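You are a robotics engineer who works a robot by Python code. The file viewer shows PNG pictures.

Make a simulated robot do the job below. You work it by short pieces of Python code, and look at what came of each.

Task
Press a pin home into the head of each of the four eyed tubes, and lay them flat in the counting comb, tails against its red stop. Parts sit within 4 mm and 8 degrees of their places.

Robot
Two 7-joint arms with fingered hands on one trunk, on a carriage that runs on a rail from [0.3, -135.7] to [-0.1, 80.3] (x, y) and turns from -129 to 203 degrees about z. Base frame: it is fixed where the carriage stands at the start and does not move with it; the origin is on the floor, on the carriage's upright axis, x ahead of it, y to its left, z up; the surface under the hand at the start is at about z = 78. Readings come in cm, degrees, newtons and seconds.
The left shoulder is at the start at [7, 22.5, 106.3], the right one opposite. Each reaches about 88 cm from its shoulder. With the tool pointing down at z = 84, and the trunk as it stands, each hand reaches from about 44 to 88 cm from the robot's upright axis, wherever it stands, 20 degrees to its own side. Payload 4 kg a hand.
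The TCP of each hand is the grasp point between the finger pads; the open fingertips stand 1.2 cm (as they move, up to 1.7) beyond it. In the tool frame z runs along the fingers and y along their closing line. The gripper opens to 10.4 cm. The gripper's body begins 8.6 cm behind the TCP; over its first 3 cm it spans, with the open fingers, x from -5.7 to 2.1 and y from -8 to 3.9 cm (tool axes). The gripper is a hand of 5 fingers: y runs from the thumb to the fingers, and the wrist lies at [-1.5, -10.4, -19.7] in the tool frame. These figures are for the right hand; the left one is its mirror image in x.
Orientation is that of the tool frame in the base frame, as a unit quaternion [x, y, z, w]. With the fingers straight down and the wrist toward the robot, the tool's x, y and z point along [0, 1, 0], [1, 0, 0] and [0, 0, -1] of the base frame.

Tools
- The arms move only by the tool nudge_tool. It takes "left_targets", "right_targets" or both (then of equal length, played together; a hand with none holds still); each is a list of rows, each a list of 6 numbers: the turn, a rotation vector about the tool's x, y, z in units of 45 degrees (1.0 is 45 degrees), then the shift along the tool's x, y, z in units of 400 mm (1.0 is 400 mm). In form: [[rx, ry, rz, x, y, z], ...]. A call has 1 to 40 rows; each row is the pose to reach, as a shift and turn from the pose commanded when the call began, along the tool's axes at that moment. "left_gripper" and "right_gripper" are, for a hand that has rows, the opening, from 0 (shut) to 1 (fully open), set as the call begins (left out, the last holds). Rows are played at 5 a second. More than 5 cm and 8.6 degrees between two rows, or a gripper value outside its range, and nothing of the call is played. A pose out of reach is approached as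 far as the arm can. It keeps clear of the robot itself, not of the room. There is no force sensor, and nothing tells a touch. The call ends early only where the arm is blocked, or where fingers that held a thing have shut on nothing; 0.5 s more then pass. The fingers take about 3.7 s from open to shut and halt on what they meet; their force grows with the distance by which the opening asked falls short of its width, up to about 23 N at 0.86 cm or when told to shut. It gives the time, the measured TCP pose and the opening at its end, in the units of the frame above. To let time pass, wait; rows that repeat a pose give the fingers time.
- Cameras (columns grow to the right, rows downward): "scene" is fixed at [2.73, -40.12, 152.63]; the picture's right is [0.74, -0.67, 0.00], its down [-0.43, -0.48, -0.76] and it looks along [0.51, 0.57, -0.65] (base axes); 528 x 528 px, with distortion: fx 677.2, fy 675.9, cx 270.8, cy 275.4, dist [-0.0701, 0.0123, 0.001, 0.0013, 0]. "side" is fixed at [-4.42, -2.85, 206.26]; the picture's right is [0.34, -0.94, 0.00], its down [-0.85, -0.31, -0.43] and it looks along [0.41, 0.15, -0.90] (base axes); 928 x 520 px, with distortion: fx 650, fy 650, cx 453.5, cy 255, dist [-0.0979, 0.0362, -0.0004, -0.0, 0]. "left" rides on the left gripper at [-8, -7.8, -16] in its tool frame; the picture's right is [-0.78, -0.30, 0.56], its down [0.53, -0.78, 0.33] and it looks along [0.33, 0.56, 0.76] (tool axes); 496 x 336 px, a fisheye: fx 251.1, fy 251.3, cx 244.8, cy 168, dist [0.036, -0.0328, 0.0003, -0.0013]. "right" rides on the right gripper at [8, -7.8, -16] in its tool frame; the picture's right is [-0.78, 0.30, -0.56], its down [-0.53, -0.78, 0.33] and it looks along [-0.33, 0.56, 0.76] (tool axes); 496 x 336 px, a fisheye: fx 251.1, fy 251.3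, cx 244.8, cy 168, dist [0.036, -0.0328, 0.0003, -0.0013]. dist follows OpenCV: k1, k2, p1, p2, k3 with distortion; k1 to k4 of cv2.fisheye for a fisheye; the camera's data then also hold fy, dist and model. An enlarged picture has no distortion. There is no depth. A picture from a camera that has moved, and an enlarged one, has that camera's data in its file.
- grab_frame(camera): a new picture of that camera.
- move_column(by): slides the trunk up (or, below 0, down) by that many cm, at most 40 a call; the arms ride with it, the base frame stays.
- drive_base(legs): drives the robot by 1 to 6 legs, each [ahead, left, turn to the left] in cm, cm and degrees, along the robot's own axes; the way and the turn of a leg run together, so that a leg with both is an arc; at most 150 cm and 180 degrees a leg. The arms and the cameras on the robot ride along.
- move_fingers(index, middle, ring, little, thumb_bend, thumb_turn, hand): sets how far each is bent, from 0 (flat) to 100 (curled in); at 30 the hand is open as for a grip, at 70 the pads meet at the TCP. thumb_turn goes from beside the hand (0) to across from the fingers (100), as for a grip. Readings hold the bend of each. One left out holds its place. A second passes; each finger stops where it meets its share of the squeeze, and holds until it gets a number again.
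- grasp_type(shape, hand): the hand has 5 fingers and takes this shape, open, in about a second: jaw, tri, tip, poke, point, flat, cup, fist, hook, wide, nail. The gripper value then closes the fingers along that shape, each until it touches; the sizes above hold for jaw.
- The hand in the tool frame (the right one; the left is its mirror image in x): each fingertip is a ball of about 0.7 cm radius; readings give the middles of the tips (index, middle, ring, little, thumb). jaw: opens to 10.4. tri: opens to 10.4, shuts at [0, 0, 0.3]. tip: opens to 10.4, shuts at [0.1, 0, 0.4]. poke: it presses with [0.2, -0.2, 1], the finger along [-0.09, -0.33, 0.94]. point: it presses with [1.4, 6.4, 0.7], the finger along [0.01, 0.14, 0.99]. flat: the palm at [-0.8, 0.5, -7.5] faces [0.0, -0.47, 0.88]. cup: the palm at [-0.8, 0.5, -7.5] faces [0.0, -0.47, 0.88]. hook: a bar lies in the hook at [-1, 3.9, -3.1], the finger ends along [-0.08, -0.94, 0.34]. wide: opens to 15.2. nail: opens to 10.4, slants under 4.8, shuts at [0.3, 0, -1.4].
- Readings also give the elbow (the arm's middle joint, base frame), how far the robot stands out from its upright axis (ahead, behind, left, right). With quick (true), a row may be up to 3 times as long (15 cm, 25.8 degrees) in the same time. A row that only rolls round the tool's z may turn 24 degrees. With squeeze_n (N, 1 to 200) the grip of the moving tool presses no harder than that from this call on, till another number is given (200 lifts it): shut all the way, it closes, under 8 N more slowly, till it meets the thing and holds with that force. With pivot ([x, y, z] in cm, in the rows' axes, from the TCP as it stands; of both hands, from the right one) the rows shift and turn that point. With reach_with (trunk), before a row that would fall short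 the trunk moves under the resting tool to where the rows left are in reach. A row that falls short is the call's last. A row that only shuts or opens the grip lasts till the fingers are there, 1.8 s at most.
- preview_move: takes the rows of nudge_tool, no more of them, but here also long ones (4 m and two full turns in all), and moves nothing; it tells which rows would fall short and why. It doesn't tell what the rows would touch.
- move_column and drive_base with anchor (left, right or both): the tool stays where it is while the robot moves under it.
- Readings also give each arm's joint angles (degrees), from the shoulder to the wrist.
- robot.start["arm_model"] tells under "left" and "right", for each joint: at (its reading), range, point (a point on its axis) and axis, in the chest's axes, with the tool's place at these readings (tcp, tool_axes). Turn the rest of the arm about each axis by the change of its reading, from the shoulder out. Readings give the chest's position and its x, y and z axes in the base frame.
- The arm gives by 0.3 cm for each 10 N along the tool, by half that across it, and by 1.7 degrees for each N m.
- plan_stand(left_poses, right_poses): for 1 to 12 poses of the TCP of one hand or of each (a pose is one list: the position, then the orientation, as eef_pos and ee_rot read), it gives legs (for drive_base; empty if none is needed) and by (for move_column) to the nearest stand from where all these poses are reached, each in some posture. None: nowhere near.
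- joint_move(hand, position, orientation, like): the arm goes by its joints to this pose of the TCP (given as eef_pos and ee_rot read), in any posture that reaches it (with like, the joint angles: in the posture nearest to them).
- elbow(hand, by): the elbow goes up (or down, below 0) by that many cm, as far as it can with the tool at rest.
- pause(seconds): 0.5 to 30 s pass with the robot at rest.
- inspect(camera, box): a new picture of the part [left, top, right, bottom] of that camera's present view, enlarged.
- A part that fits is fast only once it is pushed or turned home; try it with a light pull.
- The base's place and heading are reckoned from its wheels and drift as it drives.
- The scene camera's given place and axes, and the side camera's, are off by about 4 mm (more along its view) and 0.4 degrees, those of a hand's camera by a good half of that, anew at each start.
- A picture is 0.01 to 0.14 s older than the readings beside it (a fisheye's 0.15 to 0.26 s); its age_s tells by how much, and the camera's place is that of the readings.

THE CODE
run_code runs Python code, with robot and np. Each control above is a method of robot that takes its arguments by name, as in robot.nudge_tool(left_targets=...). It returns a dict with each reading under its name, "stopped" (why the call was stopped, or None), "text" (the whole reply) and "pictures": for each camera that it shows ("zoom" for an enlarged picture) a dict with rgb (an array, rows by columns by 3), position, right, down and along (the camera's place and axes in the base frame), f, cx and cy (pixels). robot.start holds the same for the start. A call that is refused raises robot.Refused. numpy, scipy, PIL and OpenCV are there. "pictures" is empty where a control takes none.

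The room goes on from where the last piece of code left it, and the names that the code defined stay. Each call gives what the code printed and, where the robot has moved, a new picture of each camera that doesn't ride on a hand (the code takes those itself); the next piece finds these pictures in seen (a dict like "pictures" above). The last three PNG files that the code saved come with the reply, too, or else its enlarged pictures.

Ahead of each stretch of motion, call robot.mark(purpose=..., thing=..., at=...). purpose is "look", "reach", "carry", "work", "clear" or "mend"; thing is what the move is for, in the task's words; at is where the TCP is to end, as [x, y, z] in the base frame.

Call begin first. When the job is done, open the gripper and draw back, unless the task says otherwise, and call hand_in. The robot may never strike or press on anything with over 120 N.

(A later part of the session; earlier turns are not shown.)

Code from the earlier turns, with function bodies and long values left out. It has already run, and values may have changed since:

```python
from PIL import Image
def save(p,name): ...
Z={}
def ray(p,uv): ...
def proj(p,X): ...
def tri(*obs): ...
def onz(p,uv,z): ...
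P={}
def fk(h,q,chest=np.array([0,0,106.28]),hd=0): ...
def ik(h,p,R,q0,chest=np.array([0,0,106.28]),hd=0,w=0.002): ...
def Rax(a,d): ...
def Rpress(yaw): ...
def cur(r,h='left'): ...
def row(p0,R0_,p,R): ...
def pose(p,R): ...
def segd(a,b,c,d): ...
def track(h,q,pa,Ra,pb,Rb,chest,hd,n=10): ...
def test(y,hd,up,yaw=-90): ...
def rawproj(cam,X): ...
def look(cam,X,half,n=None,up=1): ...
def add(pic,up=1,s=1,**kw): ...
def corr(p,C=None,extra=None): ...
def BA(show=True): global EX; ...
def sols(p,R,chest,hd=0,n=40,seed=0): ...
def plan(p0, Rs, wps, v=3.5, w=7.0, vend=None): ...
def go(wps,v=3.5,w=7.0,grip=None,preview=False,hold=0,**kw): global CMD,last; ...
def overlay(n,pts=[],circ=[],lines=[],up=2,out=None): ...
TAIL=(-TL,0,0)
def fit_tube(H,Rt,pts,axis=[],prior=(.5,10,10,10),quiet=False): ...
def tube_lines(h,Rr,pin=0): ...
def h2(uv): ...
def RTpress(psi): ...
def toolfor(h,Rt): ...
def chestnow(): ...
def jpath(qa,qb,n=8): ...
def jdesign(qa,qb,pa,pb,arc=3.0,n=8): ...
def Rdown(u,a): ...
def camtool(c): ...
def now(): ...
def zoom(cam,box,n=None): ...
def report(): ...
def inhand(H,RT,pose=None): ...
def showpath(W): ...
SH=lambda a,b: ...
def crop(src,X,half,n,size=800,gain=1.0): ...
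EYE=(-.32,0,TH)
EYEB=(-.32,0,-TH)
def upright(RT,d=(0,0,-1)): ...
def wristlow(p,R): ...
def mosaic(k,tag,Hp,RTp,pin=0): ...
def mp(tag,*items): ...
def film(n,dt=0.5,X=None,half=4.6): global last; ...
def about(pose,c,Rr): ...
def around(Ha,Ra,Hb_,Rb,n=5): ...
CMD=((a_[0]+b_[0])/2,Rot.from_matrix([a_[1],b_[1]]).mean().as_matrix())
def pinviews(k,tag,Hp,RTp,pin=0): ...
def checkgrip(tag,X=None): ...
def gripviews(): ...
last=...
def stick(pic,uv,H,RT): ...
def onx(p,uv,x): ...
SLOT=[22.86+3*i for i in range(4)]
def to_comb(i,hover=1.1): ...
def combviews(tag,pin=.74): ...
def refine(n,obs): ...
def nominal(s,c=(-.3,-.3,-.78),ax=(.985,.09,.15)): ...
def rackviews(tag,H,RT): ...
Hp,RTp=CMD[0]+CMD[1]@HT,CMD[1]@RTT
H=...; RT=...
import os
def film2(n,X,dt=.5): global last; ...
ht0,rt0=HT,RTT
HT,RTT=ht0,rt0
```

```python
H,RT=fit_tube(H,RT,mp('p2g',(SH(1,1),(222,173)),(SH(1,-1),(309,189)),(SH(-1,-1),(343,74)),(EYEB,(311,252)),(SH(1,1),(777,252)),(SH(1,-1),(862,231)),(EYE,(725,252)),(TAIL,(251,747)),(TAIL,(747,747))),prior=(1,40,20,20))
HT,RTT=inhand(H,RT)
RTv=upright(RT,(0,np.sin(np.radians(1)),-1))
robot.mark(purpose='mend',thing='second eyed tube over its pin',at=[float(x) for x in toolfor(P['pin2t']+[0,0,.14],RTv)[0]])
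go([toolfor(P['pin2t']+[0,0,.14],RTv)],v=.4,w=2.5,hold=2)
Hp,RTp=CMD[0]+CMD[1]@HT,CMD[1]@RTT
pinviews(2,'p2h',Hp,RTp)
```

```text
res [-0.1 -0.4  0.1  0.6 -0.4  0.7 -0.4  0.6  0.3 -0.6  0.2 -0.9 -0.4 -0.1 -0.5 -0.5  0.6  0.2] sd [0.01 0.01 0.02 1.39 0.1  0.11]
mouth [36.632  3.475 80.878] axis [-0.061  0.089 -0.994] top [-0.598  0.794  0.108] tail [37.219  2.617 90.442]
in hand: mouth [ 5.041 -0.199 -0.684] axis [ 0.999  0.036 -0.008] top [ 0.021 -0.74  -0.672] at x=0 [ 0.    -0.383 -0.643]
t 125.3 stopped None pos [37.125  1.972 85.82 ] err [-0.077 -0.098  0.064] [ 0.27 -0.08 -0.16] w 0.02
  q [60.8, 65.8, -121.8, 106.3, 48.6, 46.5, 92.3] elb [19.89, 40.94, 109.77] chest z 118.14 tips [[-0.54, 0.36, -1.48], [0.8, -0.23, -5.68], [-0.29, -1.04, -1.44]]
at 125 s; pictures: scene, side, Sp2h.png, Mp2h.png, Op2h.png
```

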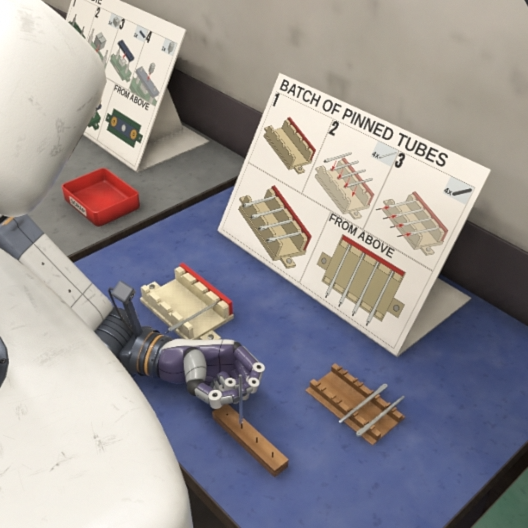

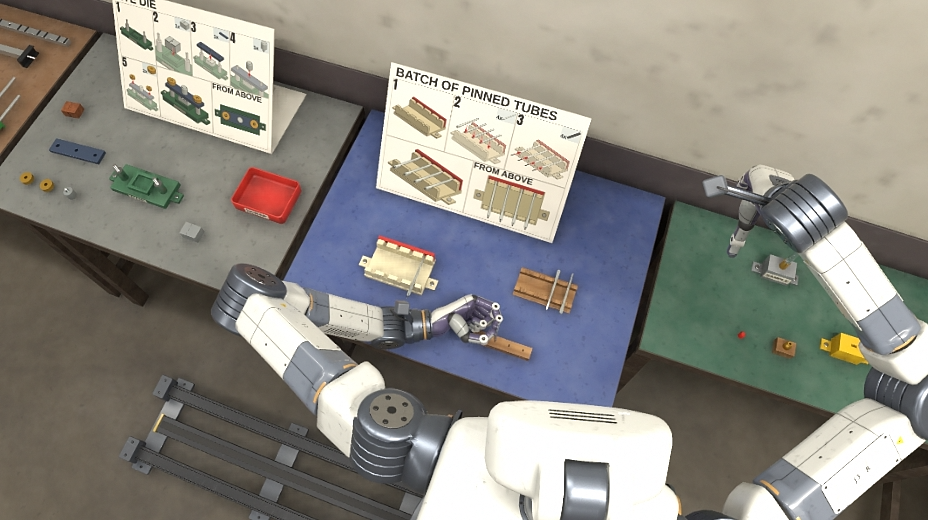

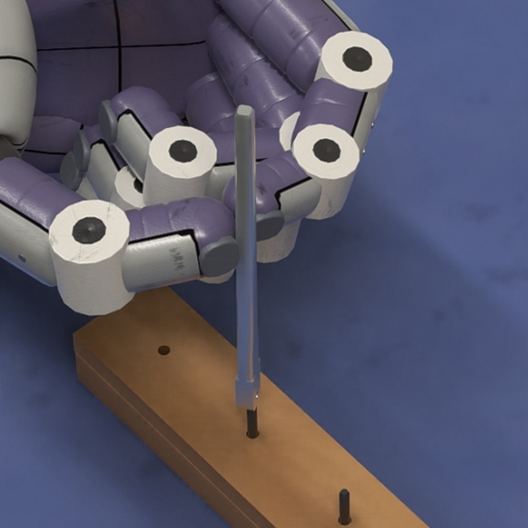

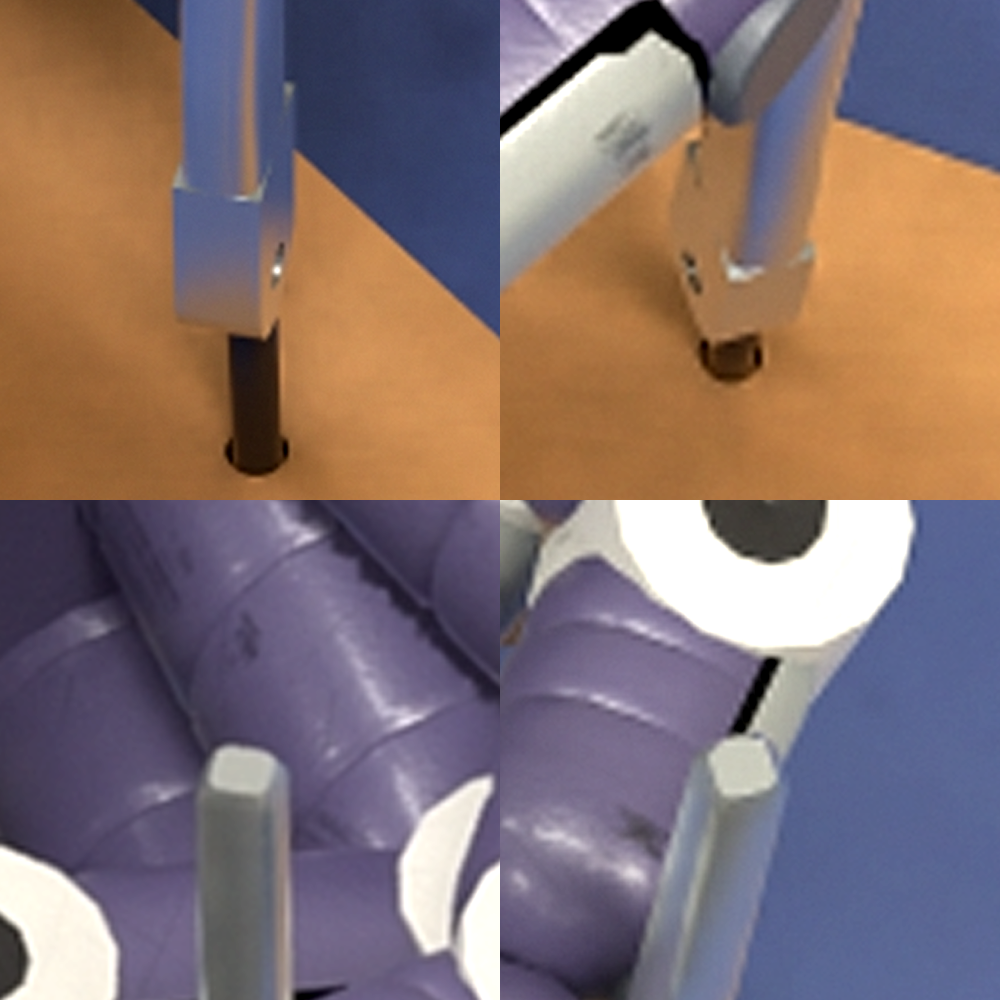

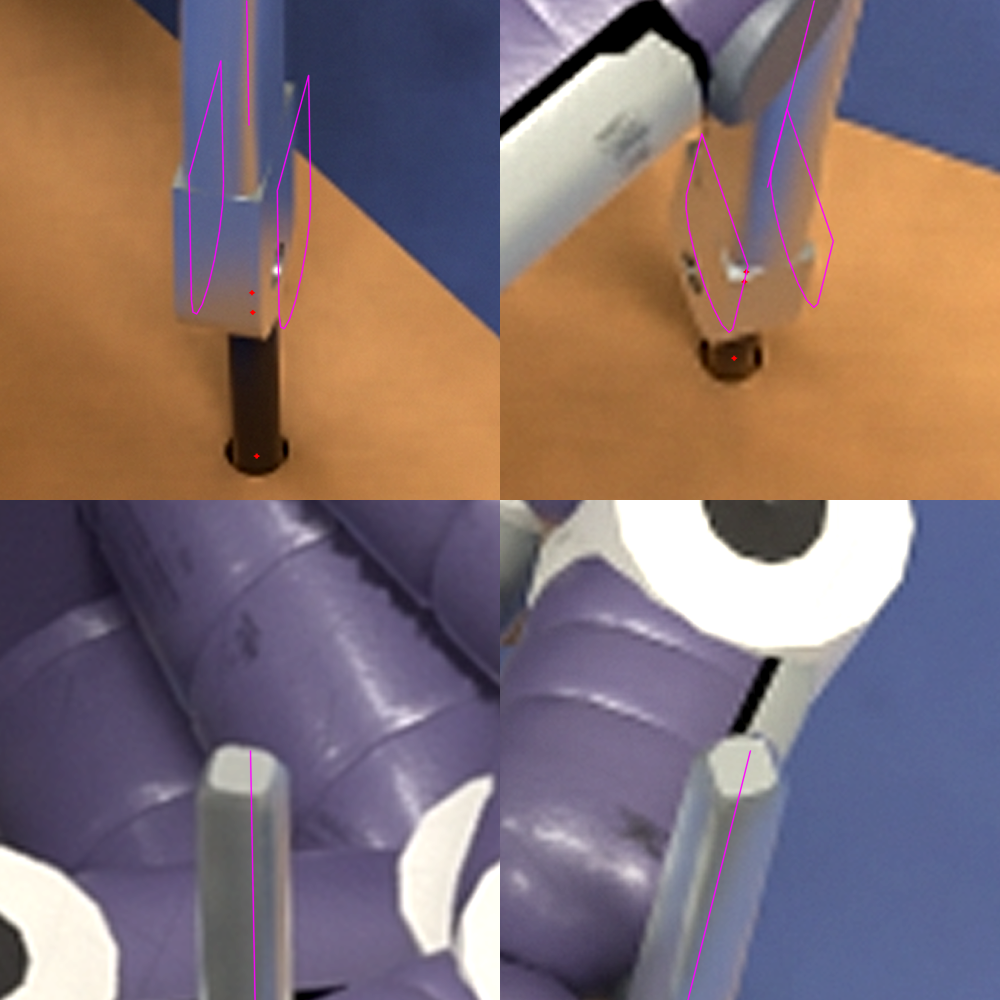

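```python
H,RT=fit_tube(Hp,RTp,mp('p2h',(SH(1,1),(173,188)),(SH(1,-1),(260,202)),(SH(-1,-1),(294,86)),(EYEB,(279,265)),(SH(1,1),(729,284)),(SH(1,-1),(815,258)),(SH(-1,1),(685,146)),(EYE,(692,272)),(TAIL,(241,769)),(TAIL,(743,767))),prior=(1,40,20,20))
d=H-P['pin2t'];print(d);HT,RTT=inhand(H,RT)
if np.abs(d[:2]).max()<.15:
    go([(CMD[0]+[-d[0]*.85,-d[1]*.85,-(d[2]-.06)],CMD[1])],v=.4,hold=1)
    Hp,RTp=CMD[0]+CMD[1]@HT,CMD[1]@RTT
    pinviews(2,'p2i',Hp,RTp)
```

```text
res [-0.4 -0.2 -0.1  0.2 -0.4  0.4 -0.4  0.5  0.3 -1.3  0.2 -0.7  0.2  0.  -0.   0.5 -0.2 -0.   0.1  0.1] sd [0.01 0.01 0.02 1.17 0.09 0.1 ]
mouth [36.894  2.918 80.645] axis [ 0.     0.023 -1.   ] top [-0.593  0.805  0.018] tail [36.893  2.699 90.263]
[-0.053  0.057  0.052]
in hand: mouth [ 5.131 -0.259 -0.73 ] axis [ 0.999  0.036 -0.014] top [ 0.017 -0.733 -0.68 ] at x=0 [ 0.    -0.441 -0.66 ]
t 126.0 stopped None pos [37.199  1.969 85.862] err [-0.048 -0.052  0.099] [ 0.27  0.   -0.07] w 0.02
  q [60.9, 65.7, -121.8, 106.3, 48.6, 46.4, 92.3] elb [20.17, 40.74, 109.7] chest z 118.14 tips [[-0.54, 0.36, -1.48], [0.8, -0.23, -5.68], [-0.29, -1.04, -1.44]]
at 126 s; pictures: scene, side, Sp2i.png, Mp2i.png, Op2i.png
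```

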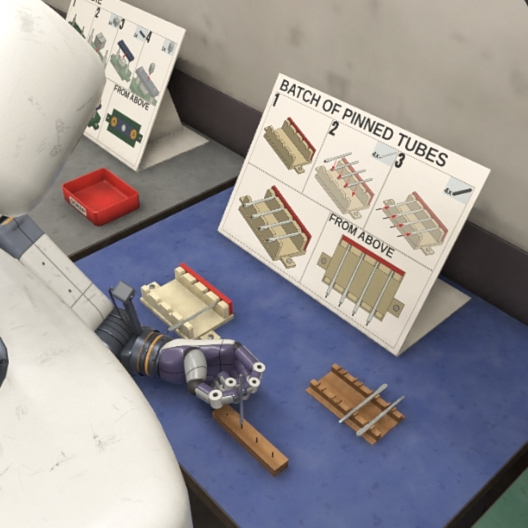

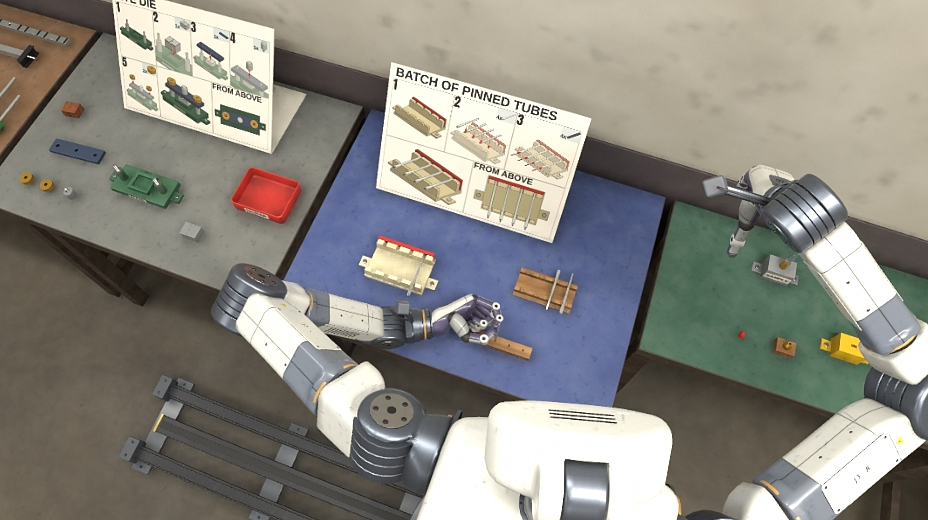

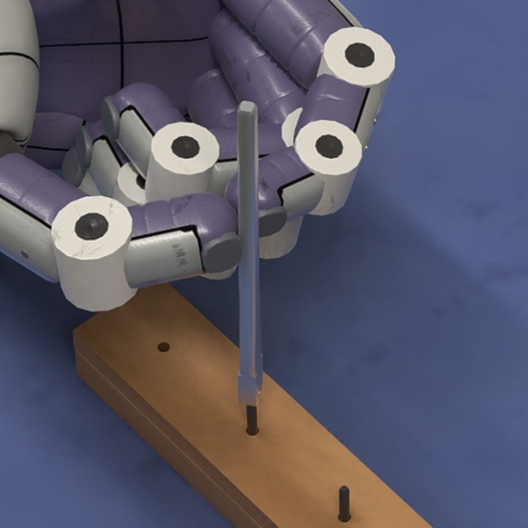

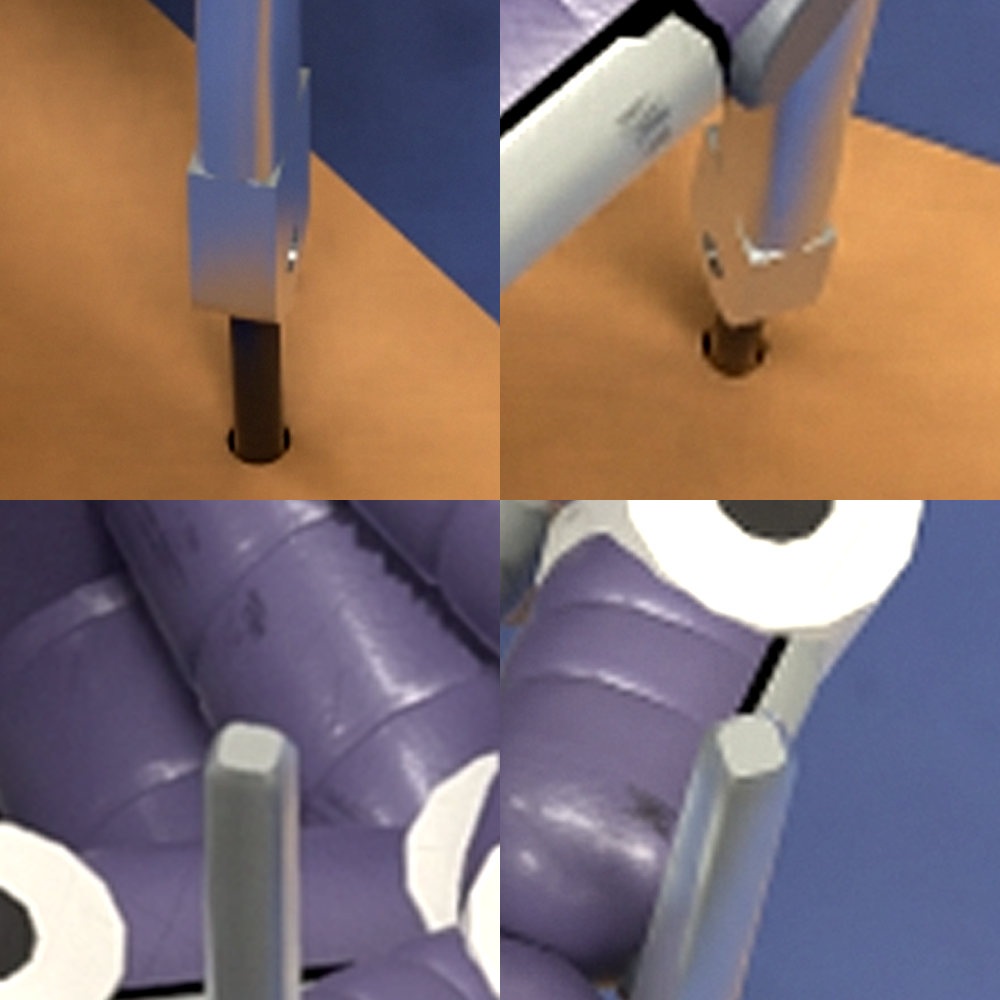

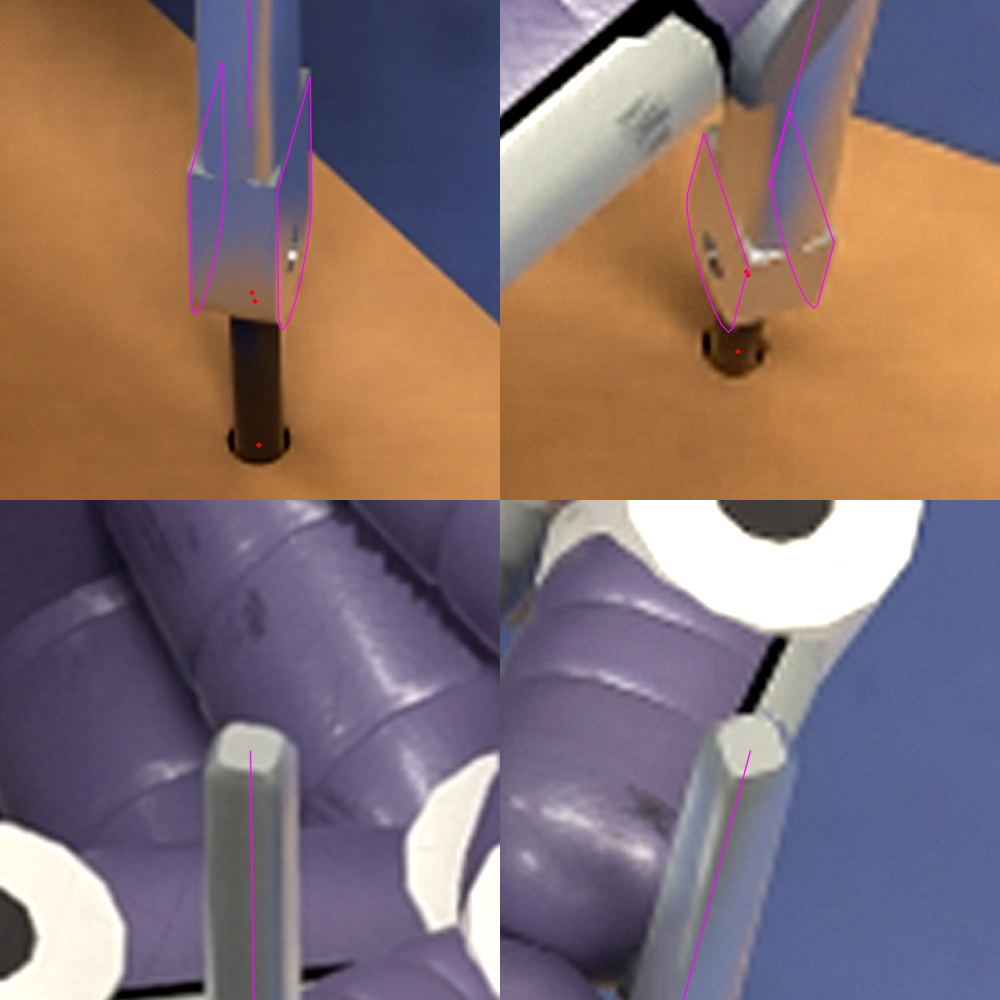

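```python
robot.mark(purpose='work',thing='second eyed tube onto its pin',at=[float(x) for x in CMD[0]+[0,0,-.97]])
go([(CMD[0]+[0,-.005,-.5],CMD[1])],v=.13)
Hp,RTp=CMD[0]+CMD[1]@HT,CMD[1]@RTT
pinviews(2,'p2j',Hp,RTp)
```

```text
t 127.4 stopped None pos [37.261  2.031 85.264] err [0.014 0.015 0.001] [ 0.2   0.01 -0.03] w 0.02
  q [60.2, 65.2, -121.7, 105.4, 48.7, 47.0, 92.1] elb [20.11, 40.52, 109.33] chest z 118.15 tips [[-0.54, 0.36, -1.48], [0.8, -0.23, -5.68], [-0.29, -1.04, -1.44]]
at 128 s; pictures: scene, side, Sp2j.png, Mp2j.png, Op2j.png
```

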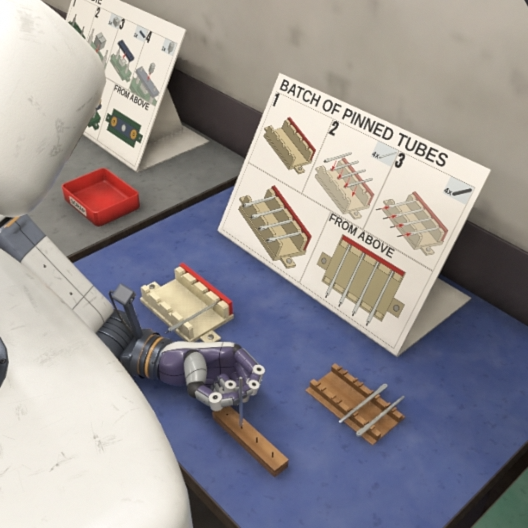

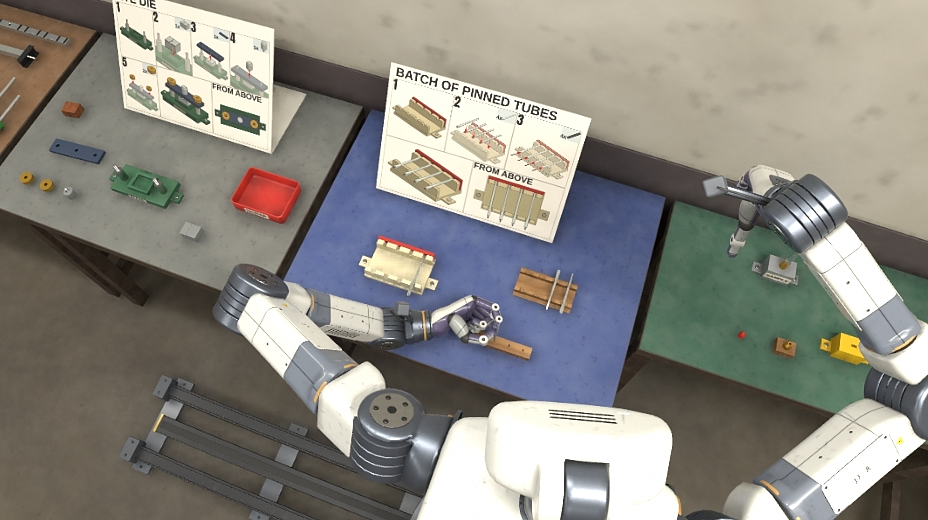

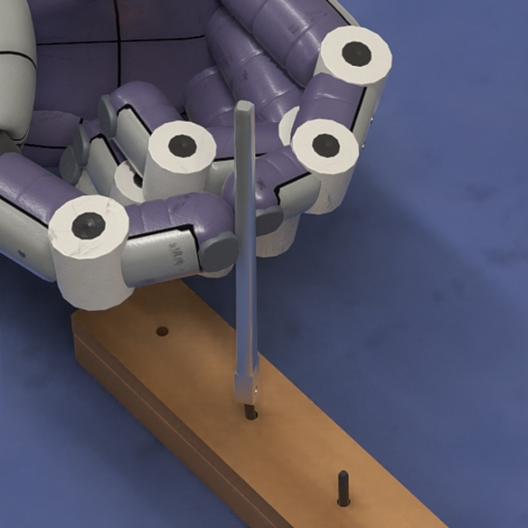

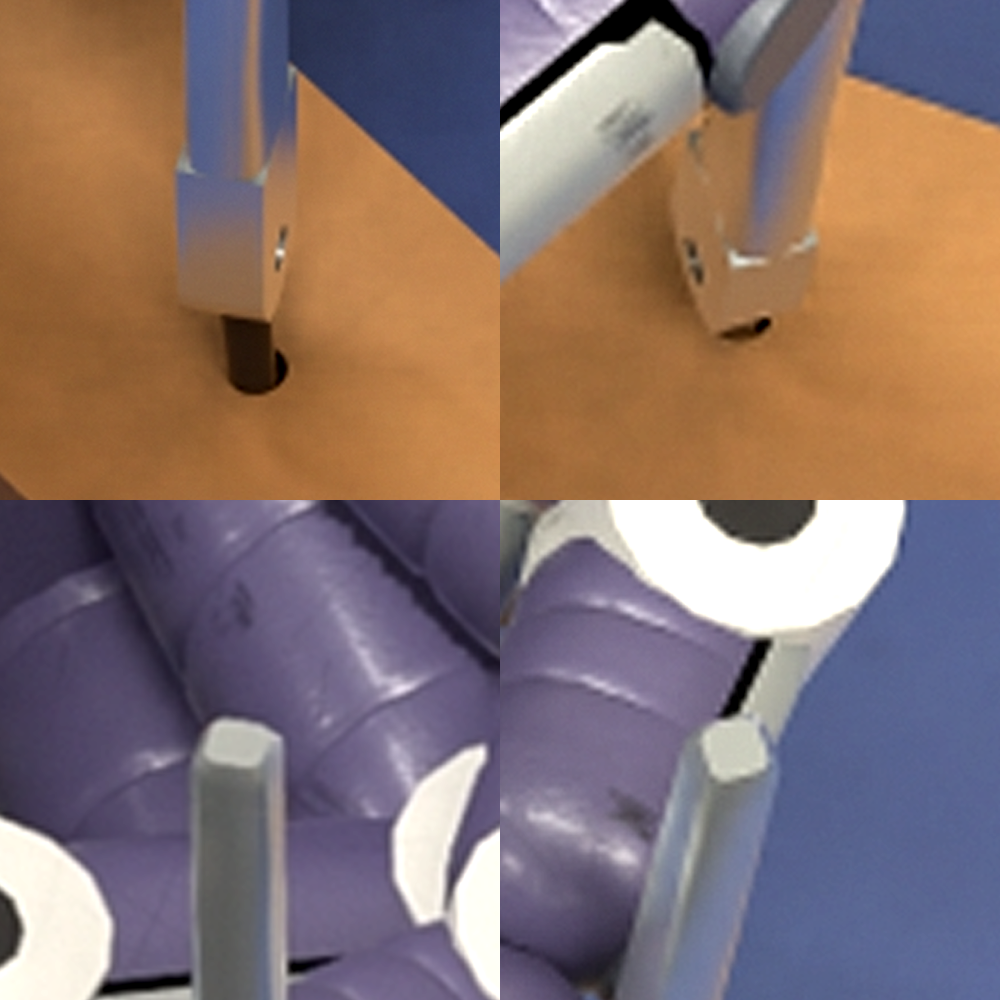

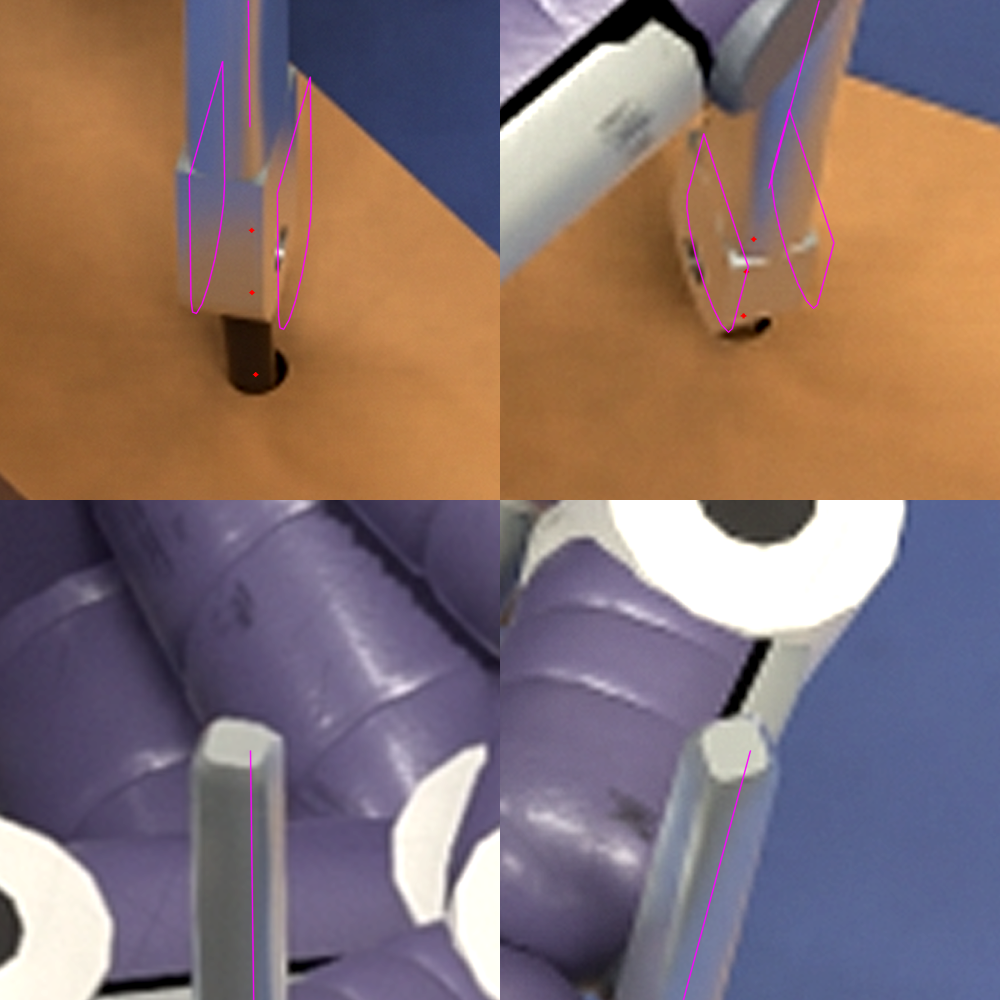

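```python
go([(CMD[0]+[0.01,-.06,-.5],CMD[1])],v=.17)
Hp,RTp=CMD[0]+CMD[1]@HT,CMD[1]@RTT
pinviews(2,'p2k',Hp,RTp)
```

```text
t 128.9 stopped None pos [37.278  1.853 84.729] err [ 0.021 -0.103 -0.034] [ 0.26 -0.02 -0.13] w 0.02
  q [59.6, 64.5, -121.6, 104.4, 48.8, 47.5, 92.0] elb [20.22, 40.53, 109.2] chest z 118.15 tips [[-0.42, 0.28, -1.48], [0.8, -0.23, -5.68], [-0.45, -1.07, -1.4]]
at 129 s; pictures: scene, side, Sp2k.png, Mp2k.png, Op2k.png
```

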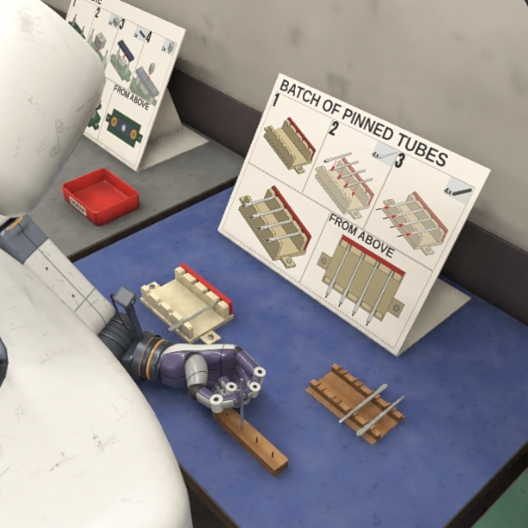

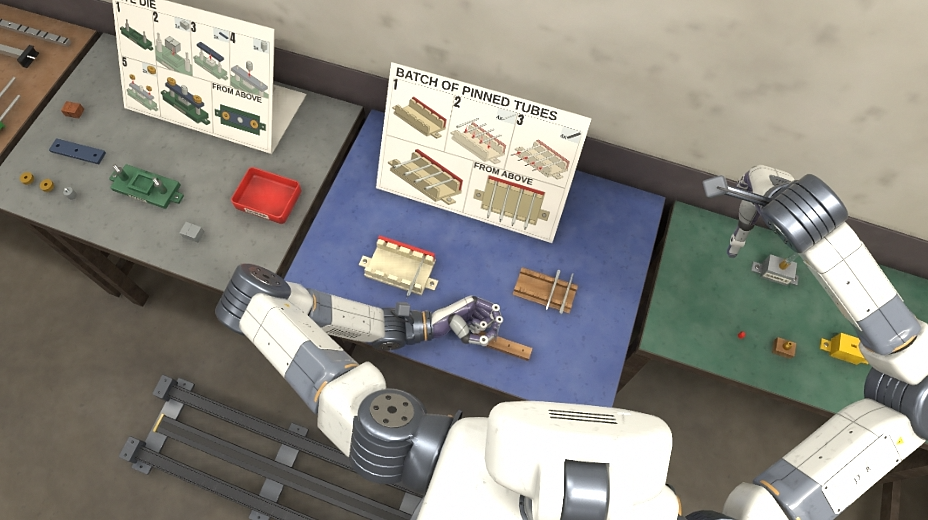

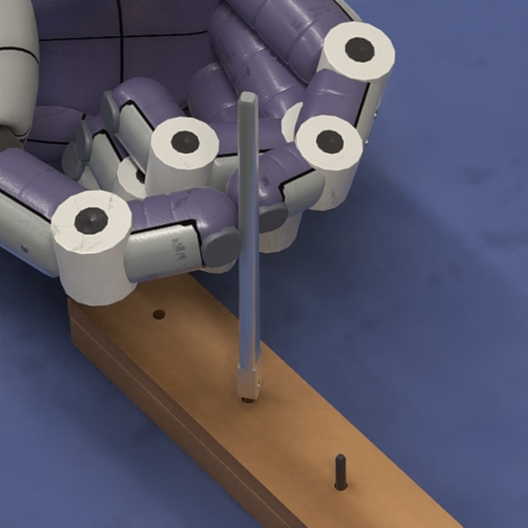

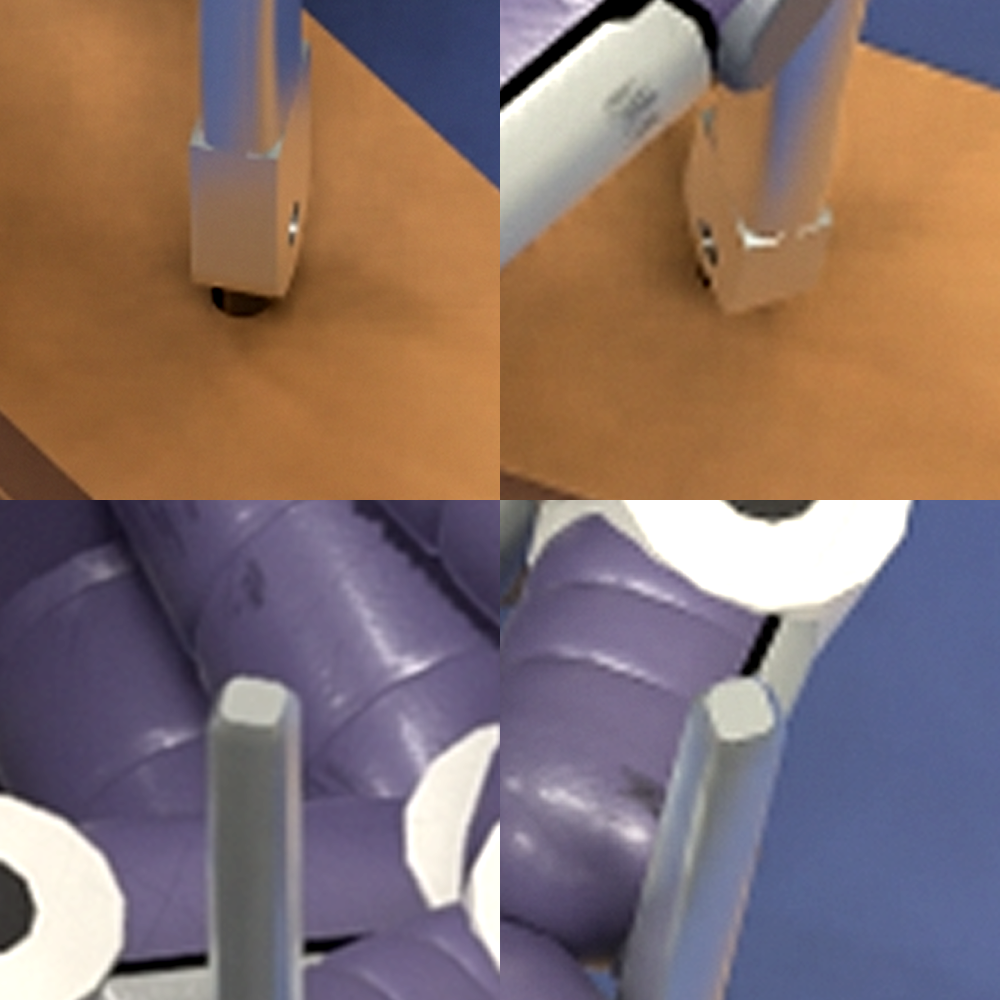

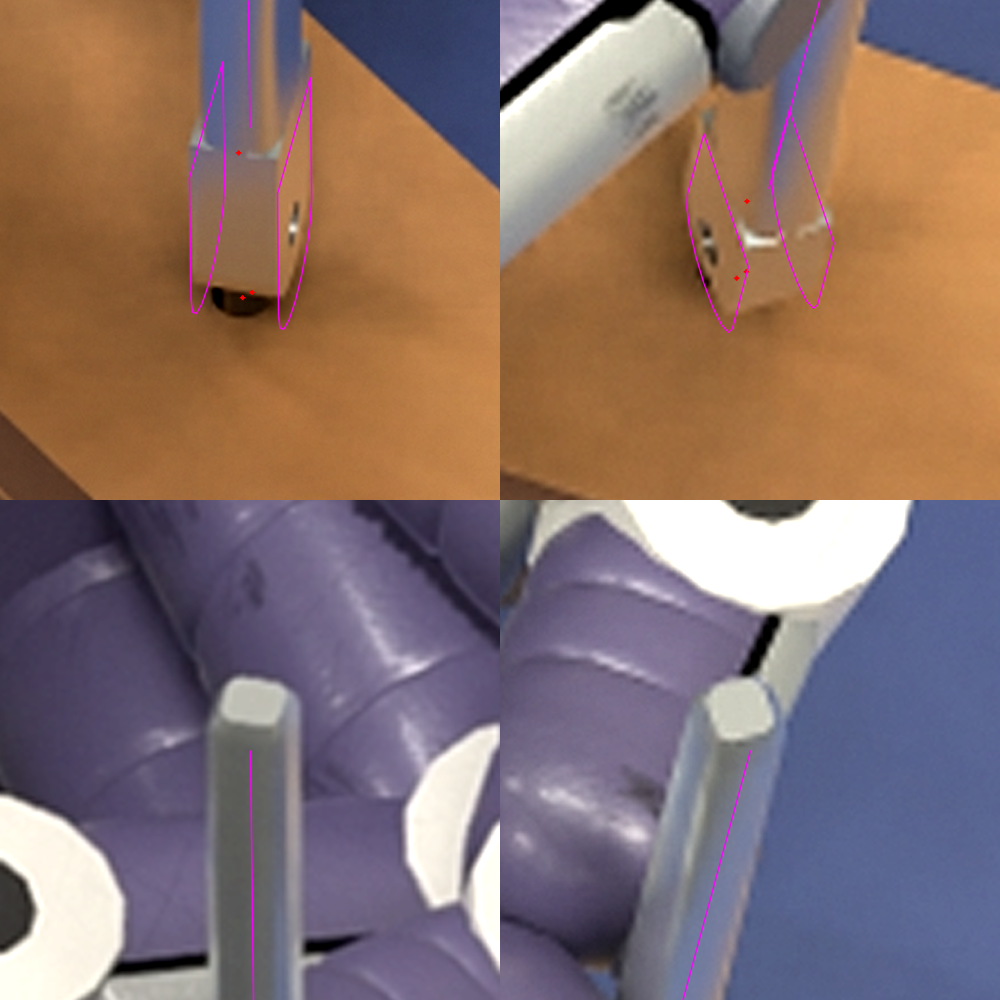

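```python
H,RT=fit_tube(Hp,RTp,mp('p2k',(SH(1,1),(190,148)),(SH(1,-1),(277,161)),(SH(-1,-1),(311,46)),(EYEB,(294,224)),(SH(1,1),(744,250)),(SH(1,-1),(833,224)),(SH(-1,1),(700,112)),(EYE,(708,243)),(TAIL,(253,703)),(TAIL,(742,709))),prior=(1,40,20,20))
print(H-P['pin2t']);_=inhand(H,RT)
p,R=CMD;print('palm',p+R@[5.8,2,-9],'little',p+R@[5.0,.7,-4.6],wristlow(p,R))
```

```text
res [-0.3 -0.5  0.   0.1 -0.4  0.1  0.   0.7  0.5 -0.9 -0.3 -0.4  0.2  0.5 -0.   0.1  0.3 -0.2 -0.2  0.4] sd [0.01 0.01 0.02 1.17 0.09 0.1 ]
mouth [36.967  2.826 79.817] axis [-0.009  0.016 -1.   ] top [-0.595  0.804  0.018] tail [37.05   2.67  89.436]
[ 0.02  -0.035 -0.775]
in hand: mouth [ 4.967 -0.251 -0.756] axis [ 1.     0.028 -0.005] top [ 0.017 -0.735 -0.678] at x=0 [ 0.    -0.392 -0.729]
palm [40.693 10.515 78.968] little [38.621  6.424 79.78 ] (array([  60.,   65., -122.,  104.,   49.,   48.,   92.]), array([30.661, 23.309, 83.864]), array([-0.898, -0.441, -0.01 ]), np.float64(80.01949126730224))
at 129 s; pictures: none, as the robot has not moved
```

```python
go([(CMD[0]+[-.01,.02,-.2],CMD[1])],v=.1)
Hp,RTp=CMD[0]+CMD[1]@HT,CMD[1]@RTT
pinviews(2,'p2l',H,RT)
```

```text
t 130.0 stopped None pos [37.108  1.946 84.743] err [-0.14 -0.03  0.18] [ 0.29  0.09 -0.01] w 0.02
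  q [59.4, 64.4, -121.6, 104.3, 48.7, 47.7, 91.9] elb [20.32, 40.58, 108.85] chest z 118.18 tips [[-0.42, 0.28, -1.48], [0.8, -0.23, -5.68], [-0.45, -1.07, -1.4]]
at 130 s; pictures: scene, side, Sp2l.png, Mp2l.png, Op2l.png
```

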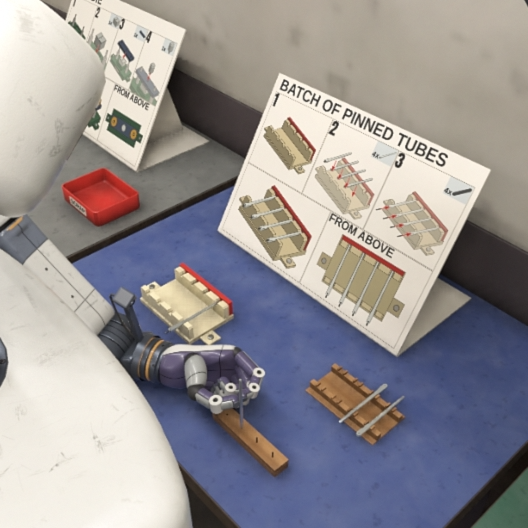

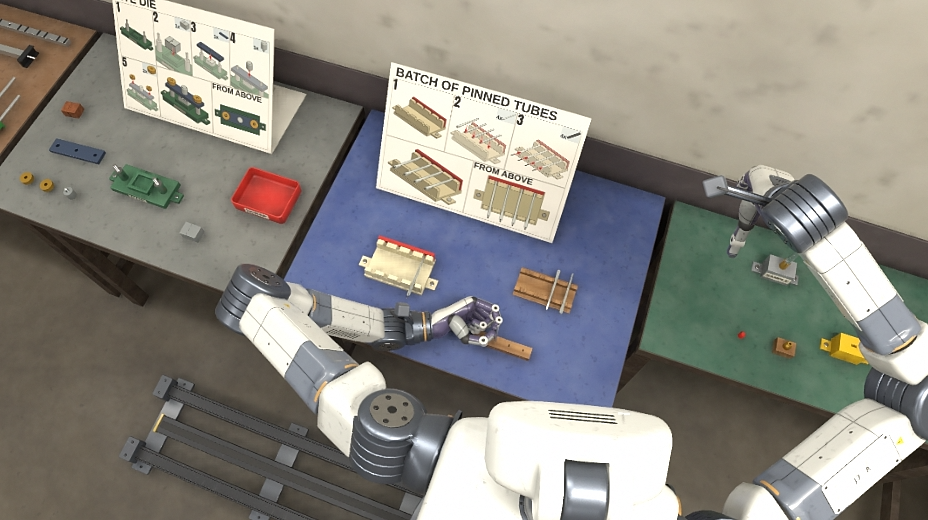

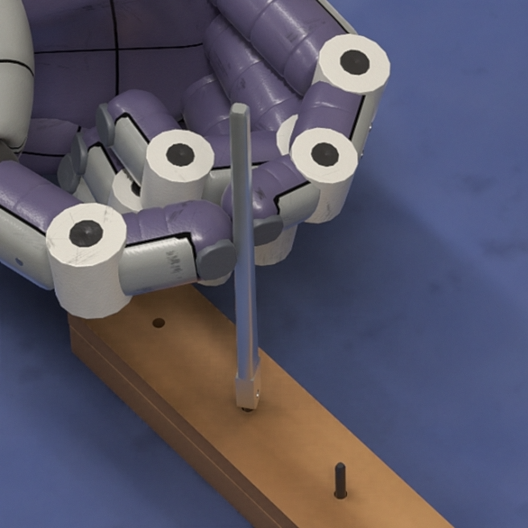

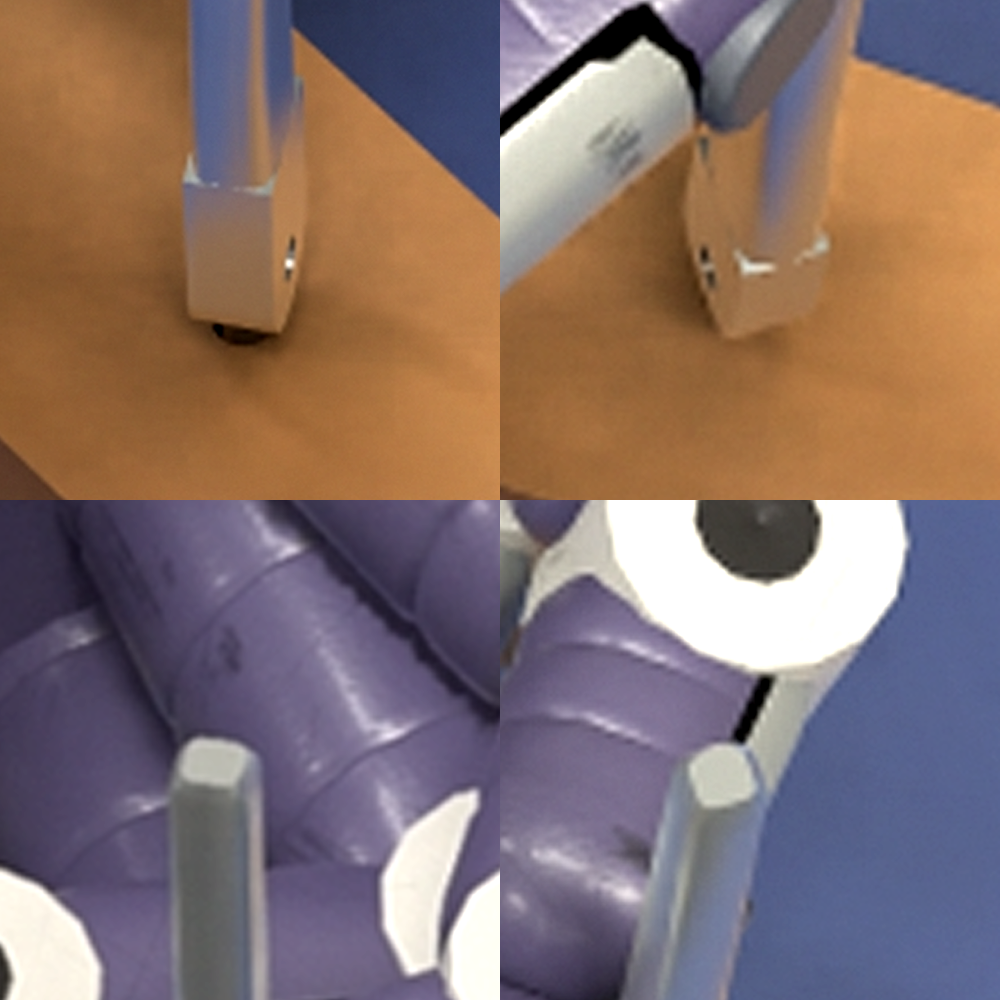

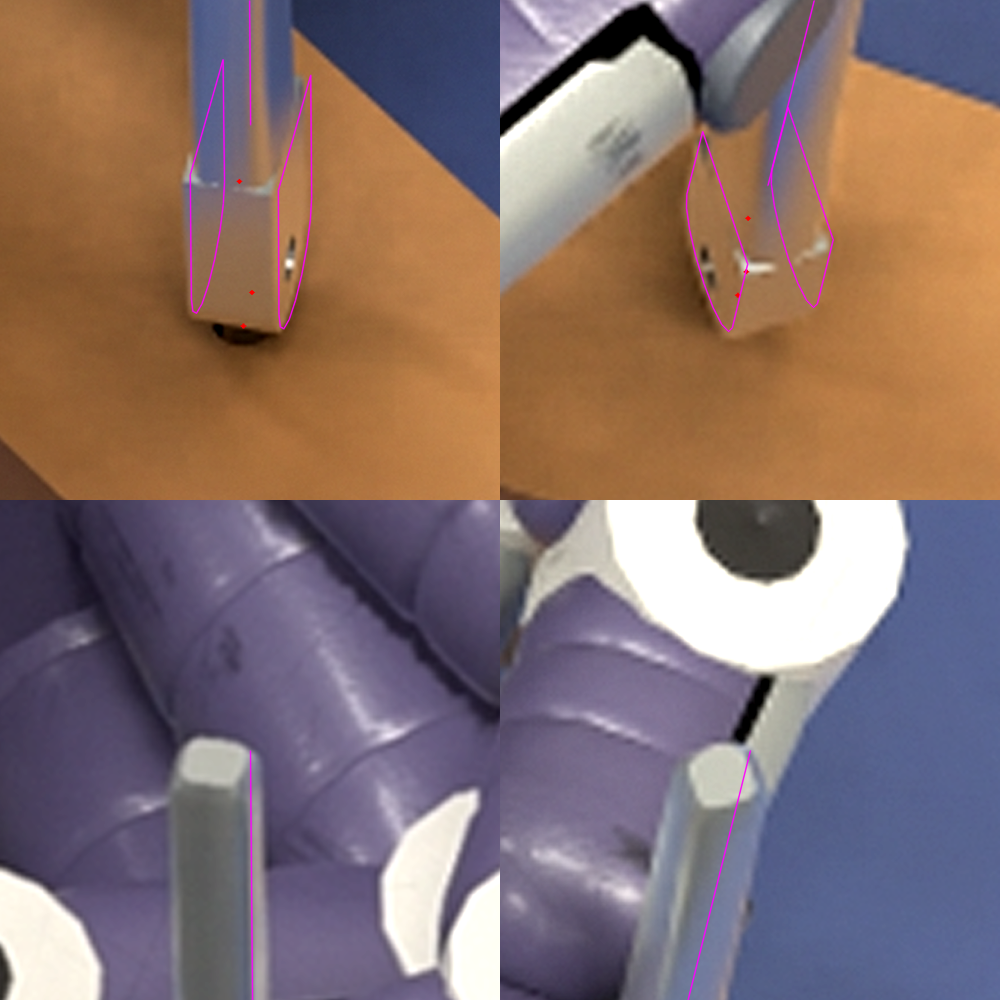

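```python
robot.mark(purpose='carry',thing='second eyed tube with its pin',at=[45.0,SLOT[1],80.5])
go([(CMD[0]+[0,0,1.35],CMD[1])],v=.3,hold=1)
HT,RTT=inhand(H,RT,(CMD[0]+[.01,-.02,-1.35+.2+.1],CMD[1]))
Hp,RTp=CMD[0]+CMD[1]@HT,CMD[1]@RTT
pinviews(2,'p2m',Hp,RTp,.8)
```

```text
t 131.9 stopped None pos [37.262  1.92  86.092] err [ 0.015 -0.056  0.179] [ 0.26  0.06 -0.03] w 0.02
  q [60.8, 66.1, -121.3, 106.6, 48.3, 46.0, 92.7] elb [19.91, 40.75, 109.55] chest z 118.18 tips [[-0.43, 0.62, -1.13], [0.8, -0.23, -5.68], [-0.11, -0.95, -1.55]]
in hand: mouth [ 5.066 -0.247 -0.755] axis [ 1.     0.028 -0.005] top [ 0.017 -0.735 -0.678] at x=0 [ 0.    -0.391 -0.728]
at 132 s; pictures: scene, side, Sp2m.png, Mp2m.png, Op2m.png
```

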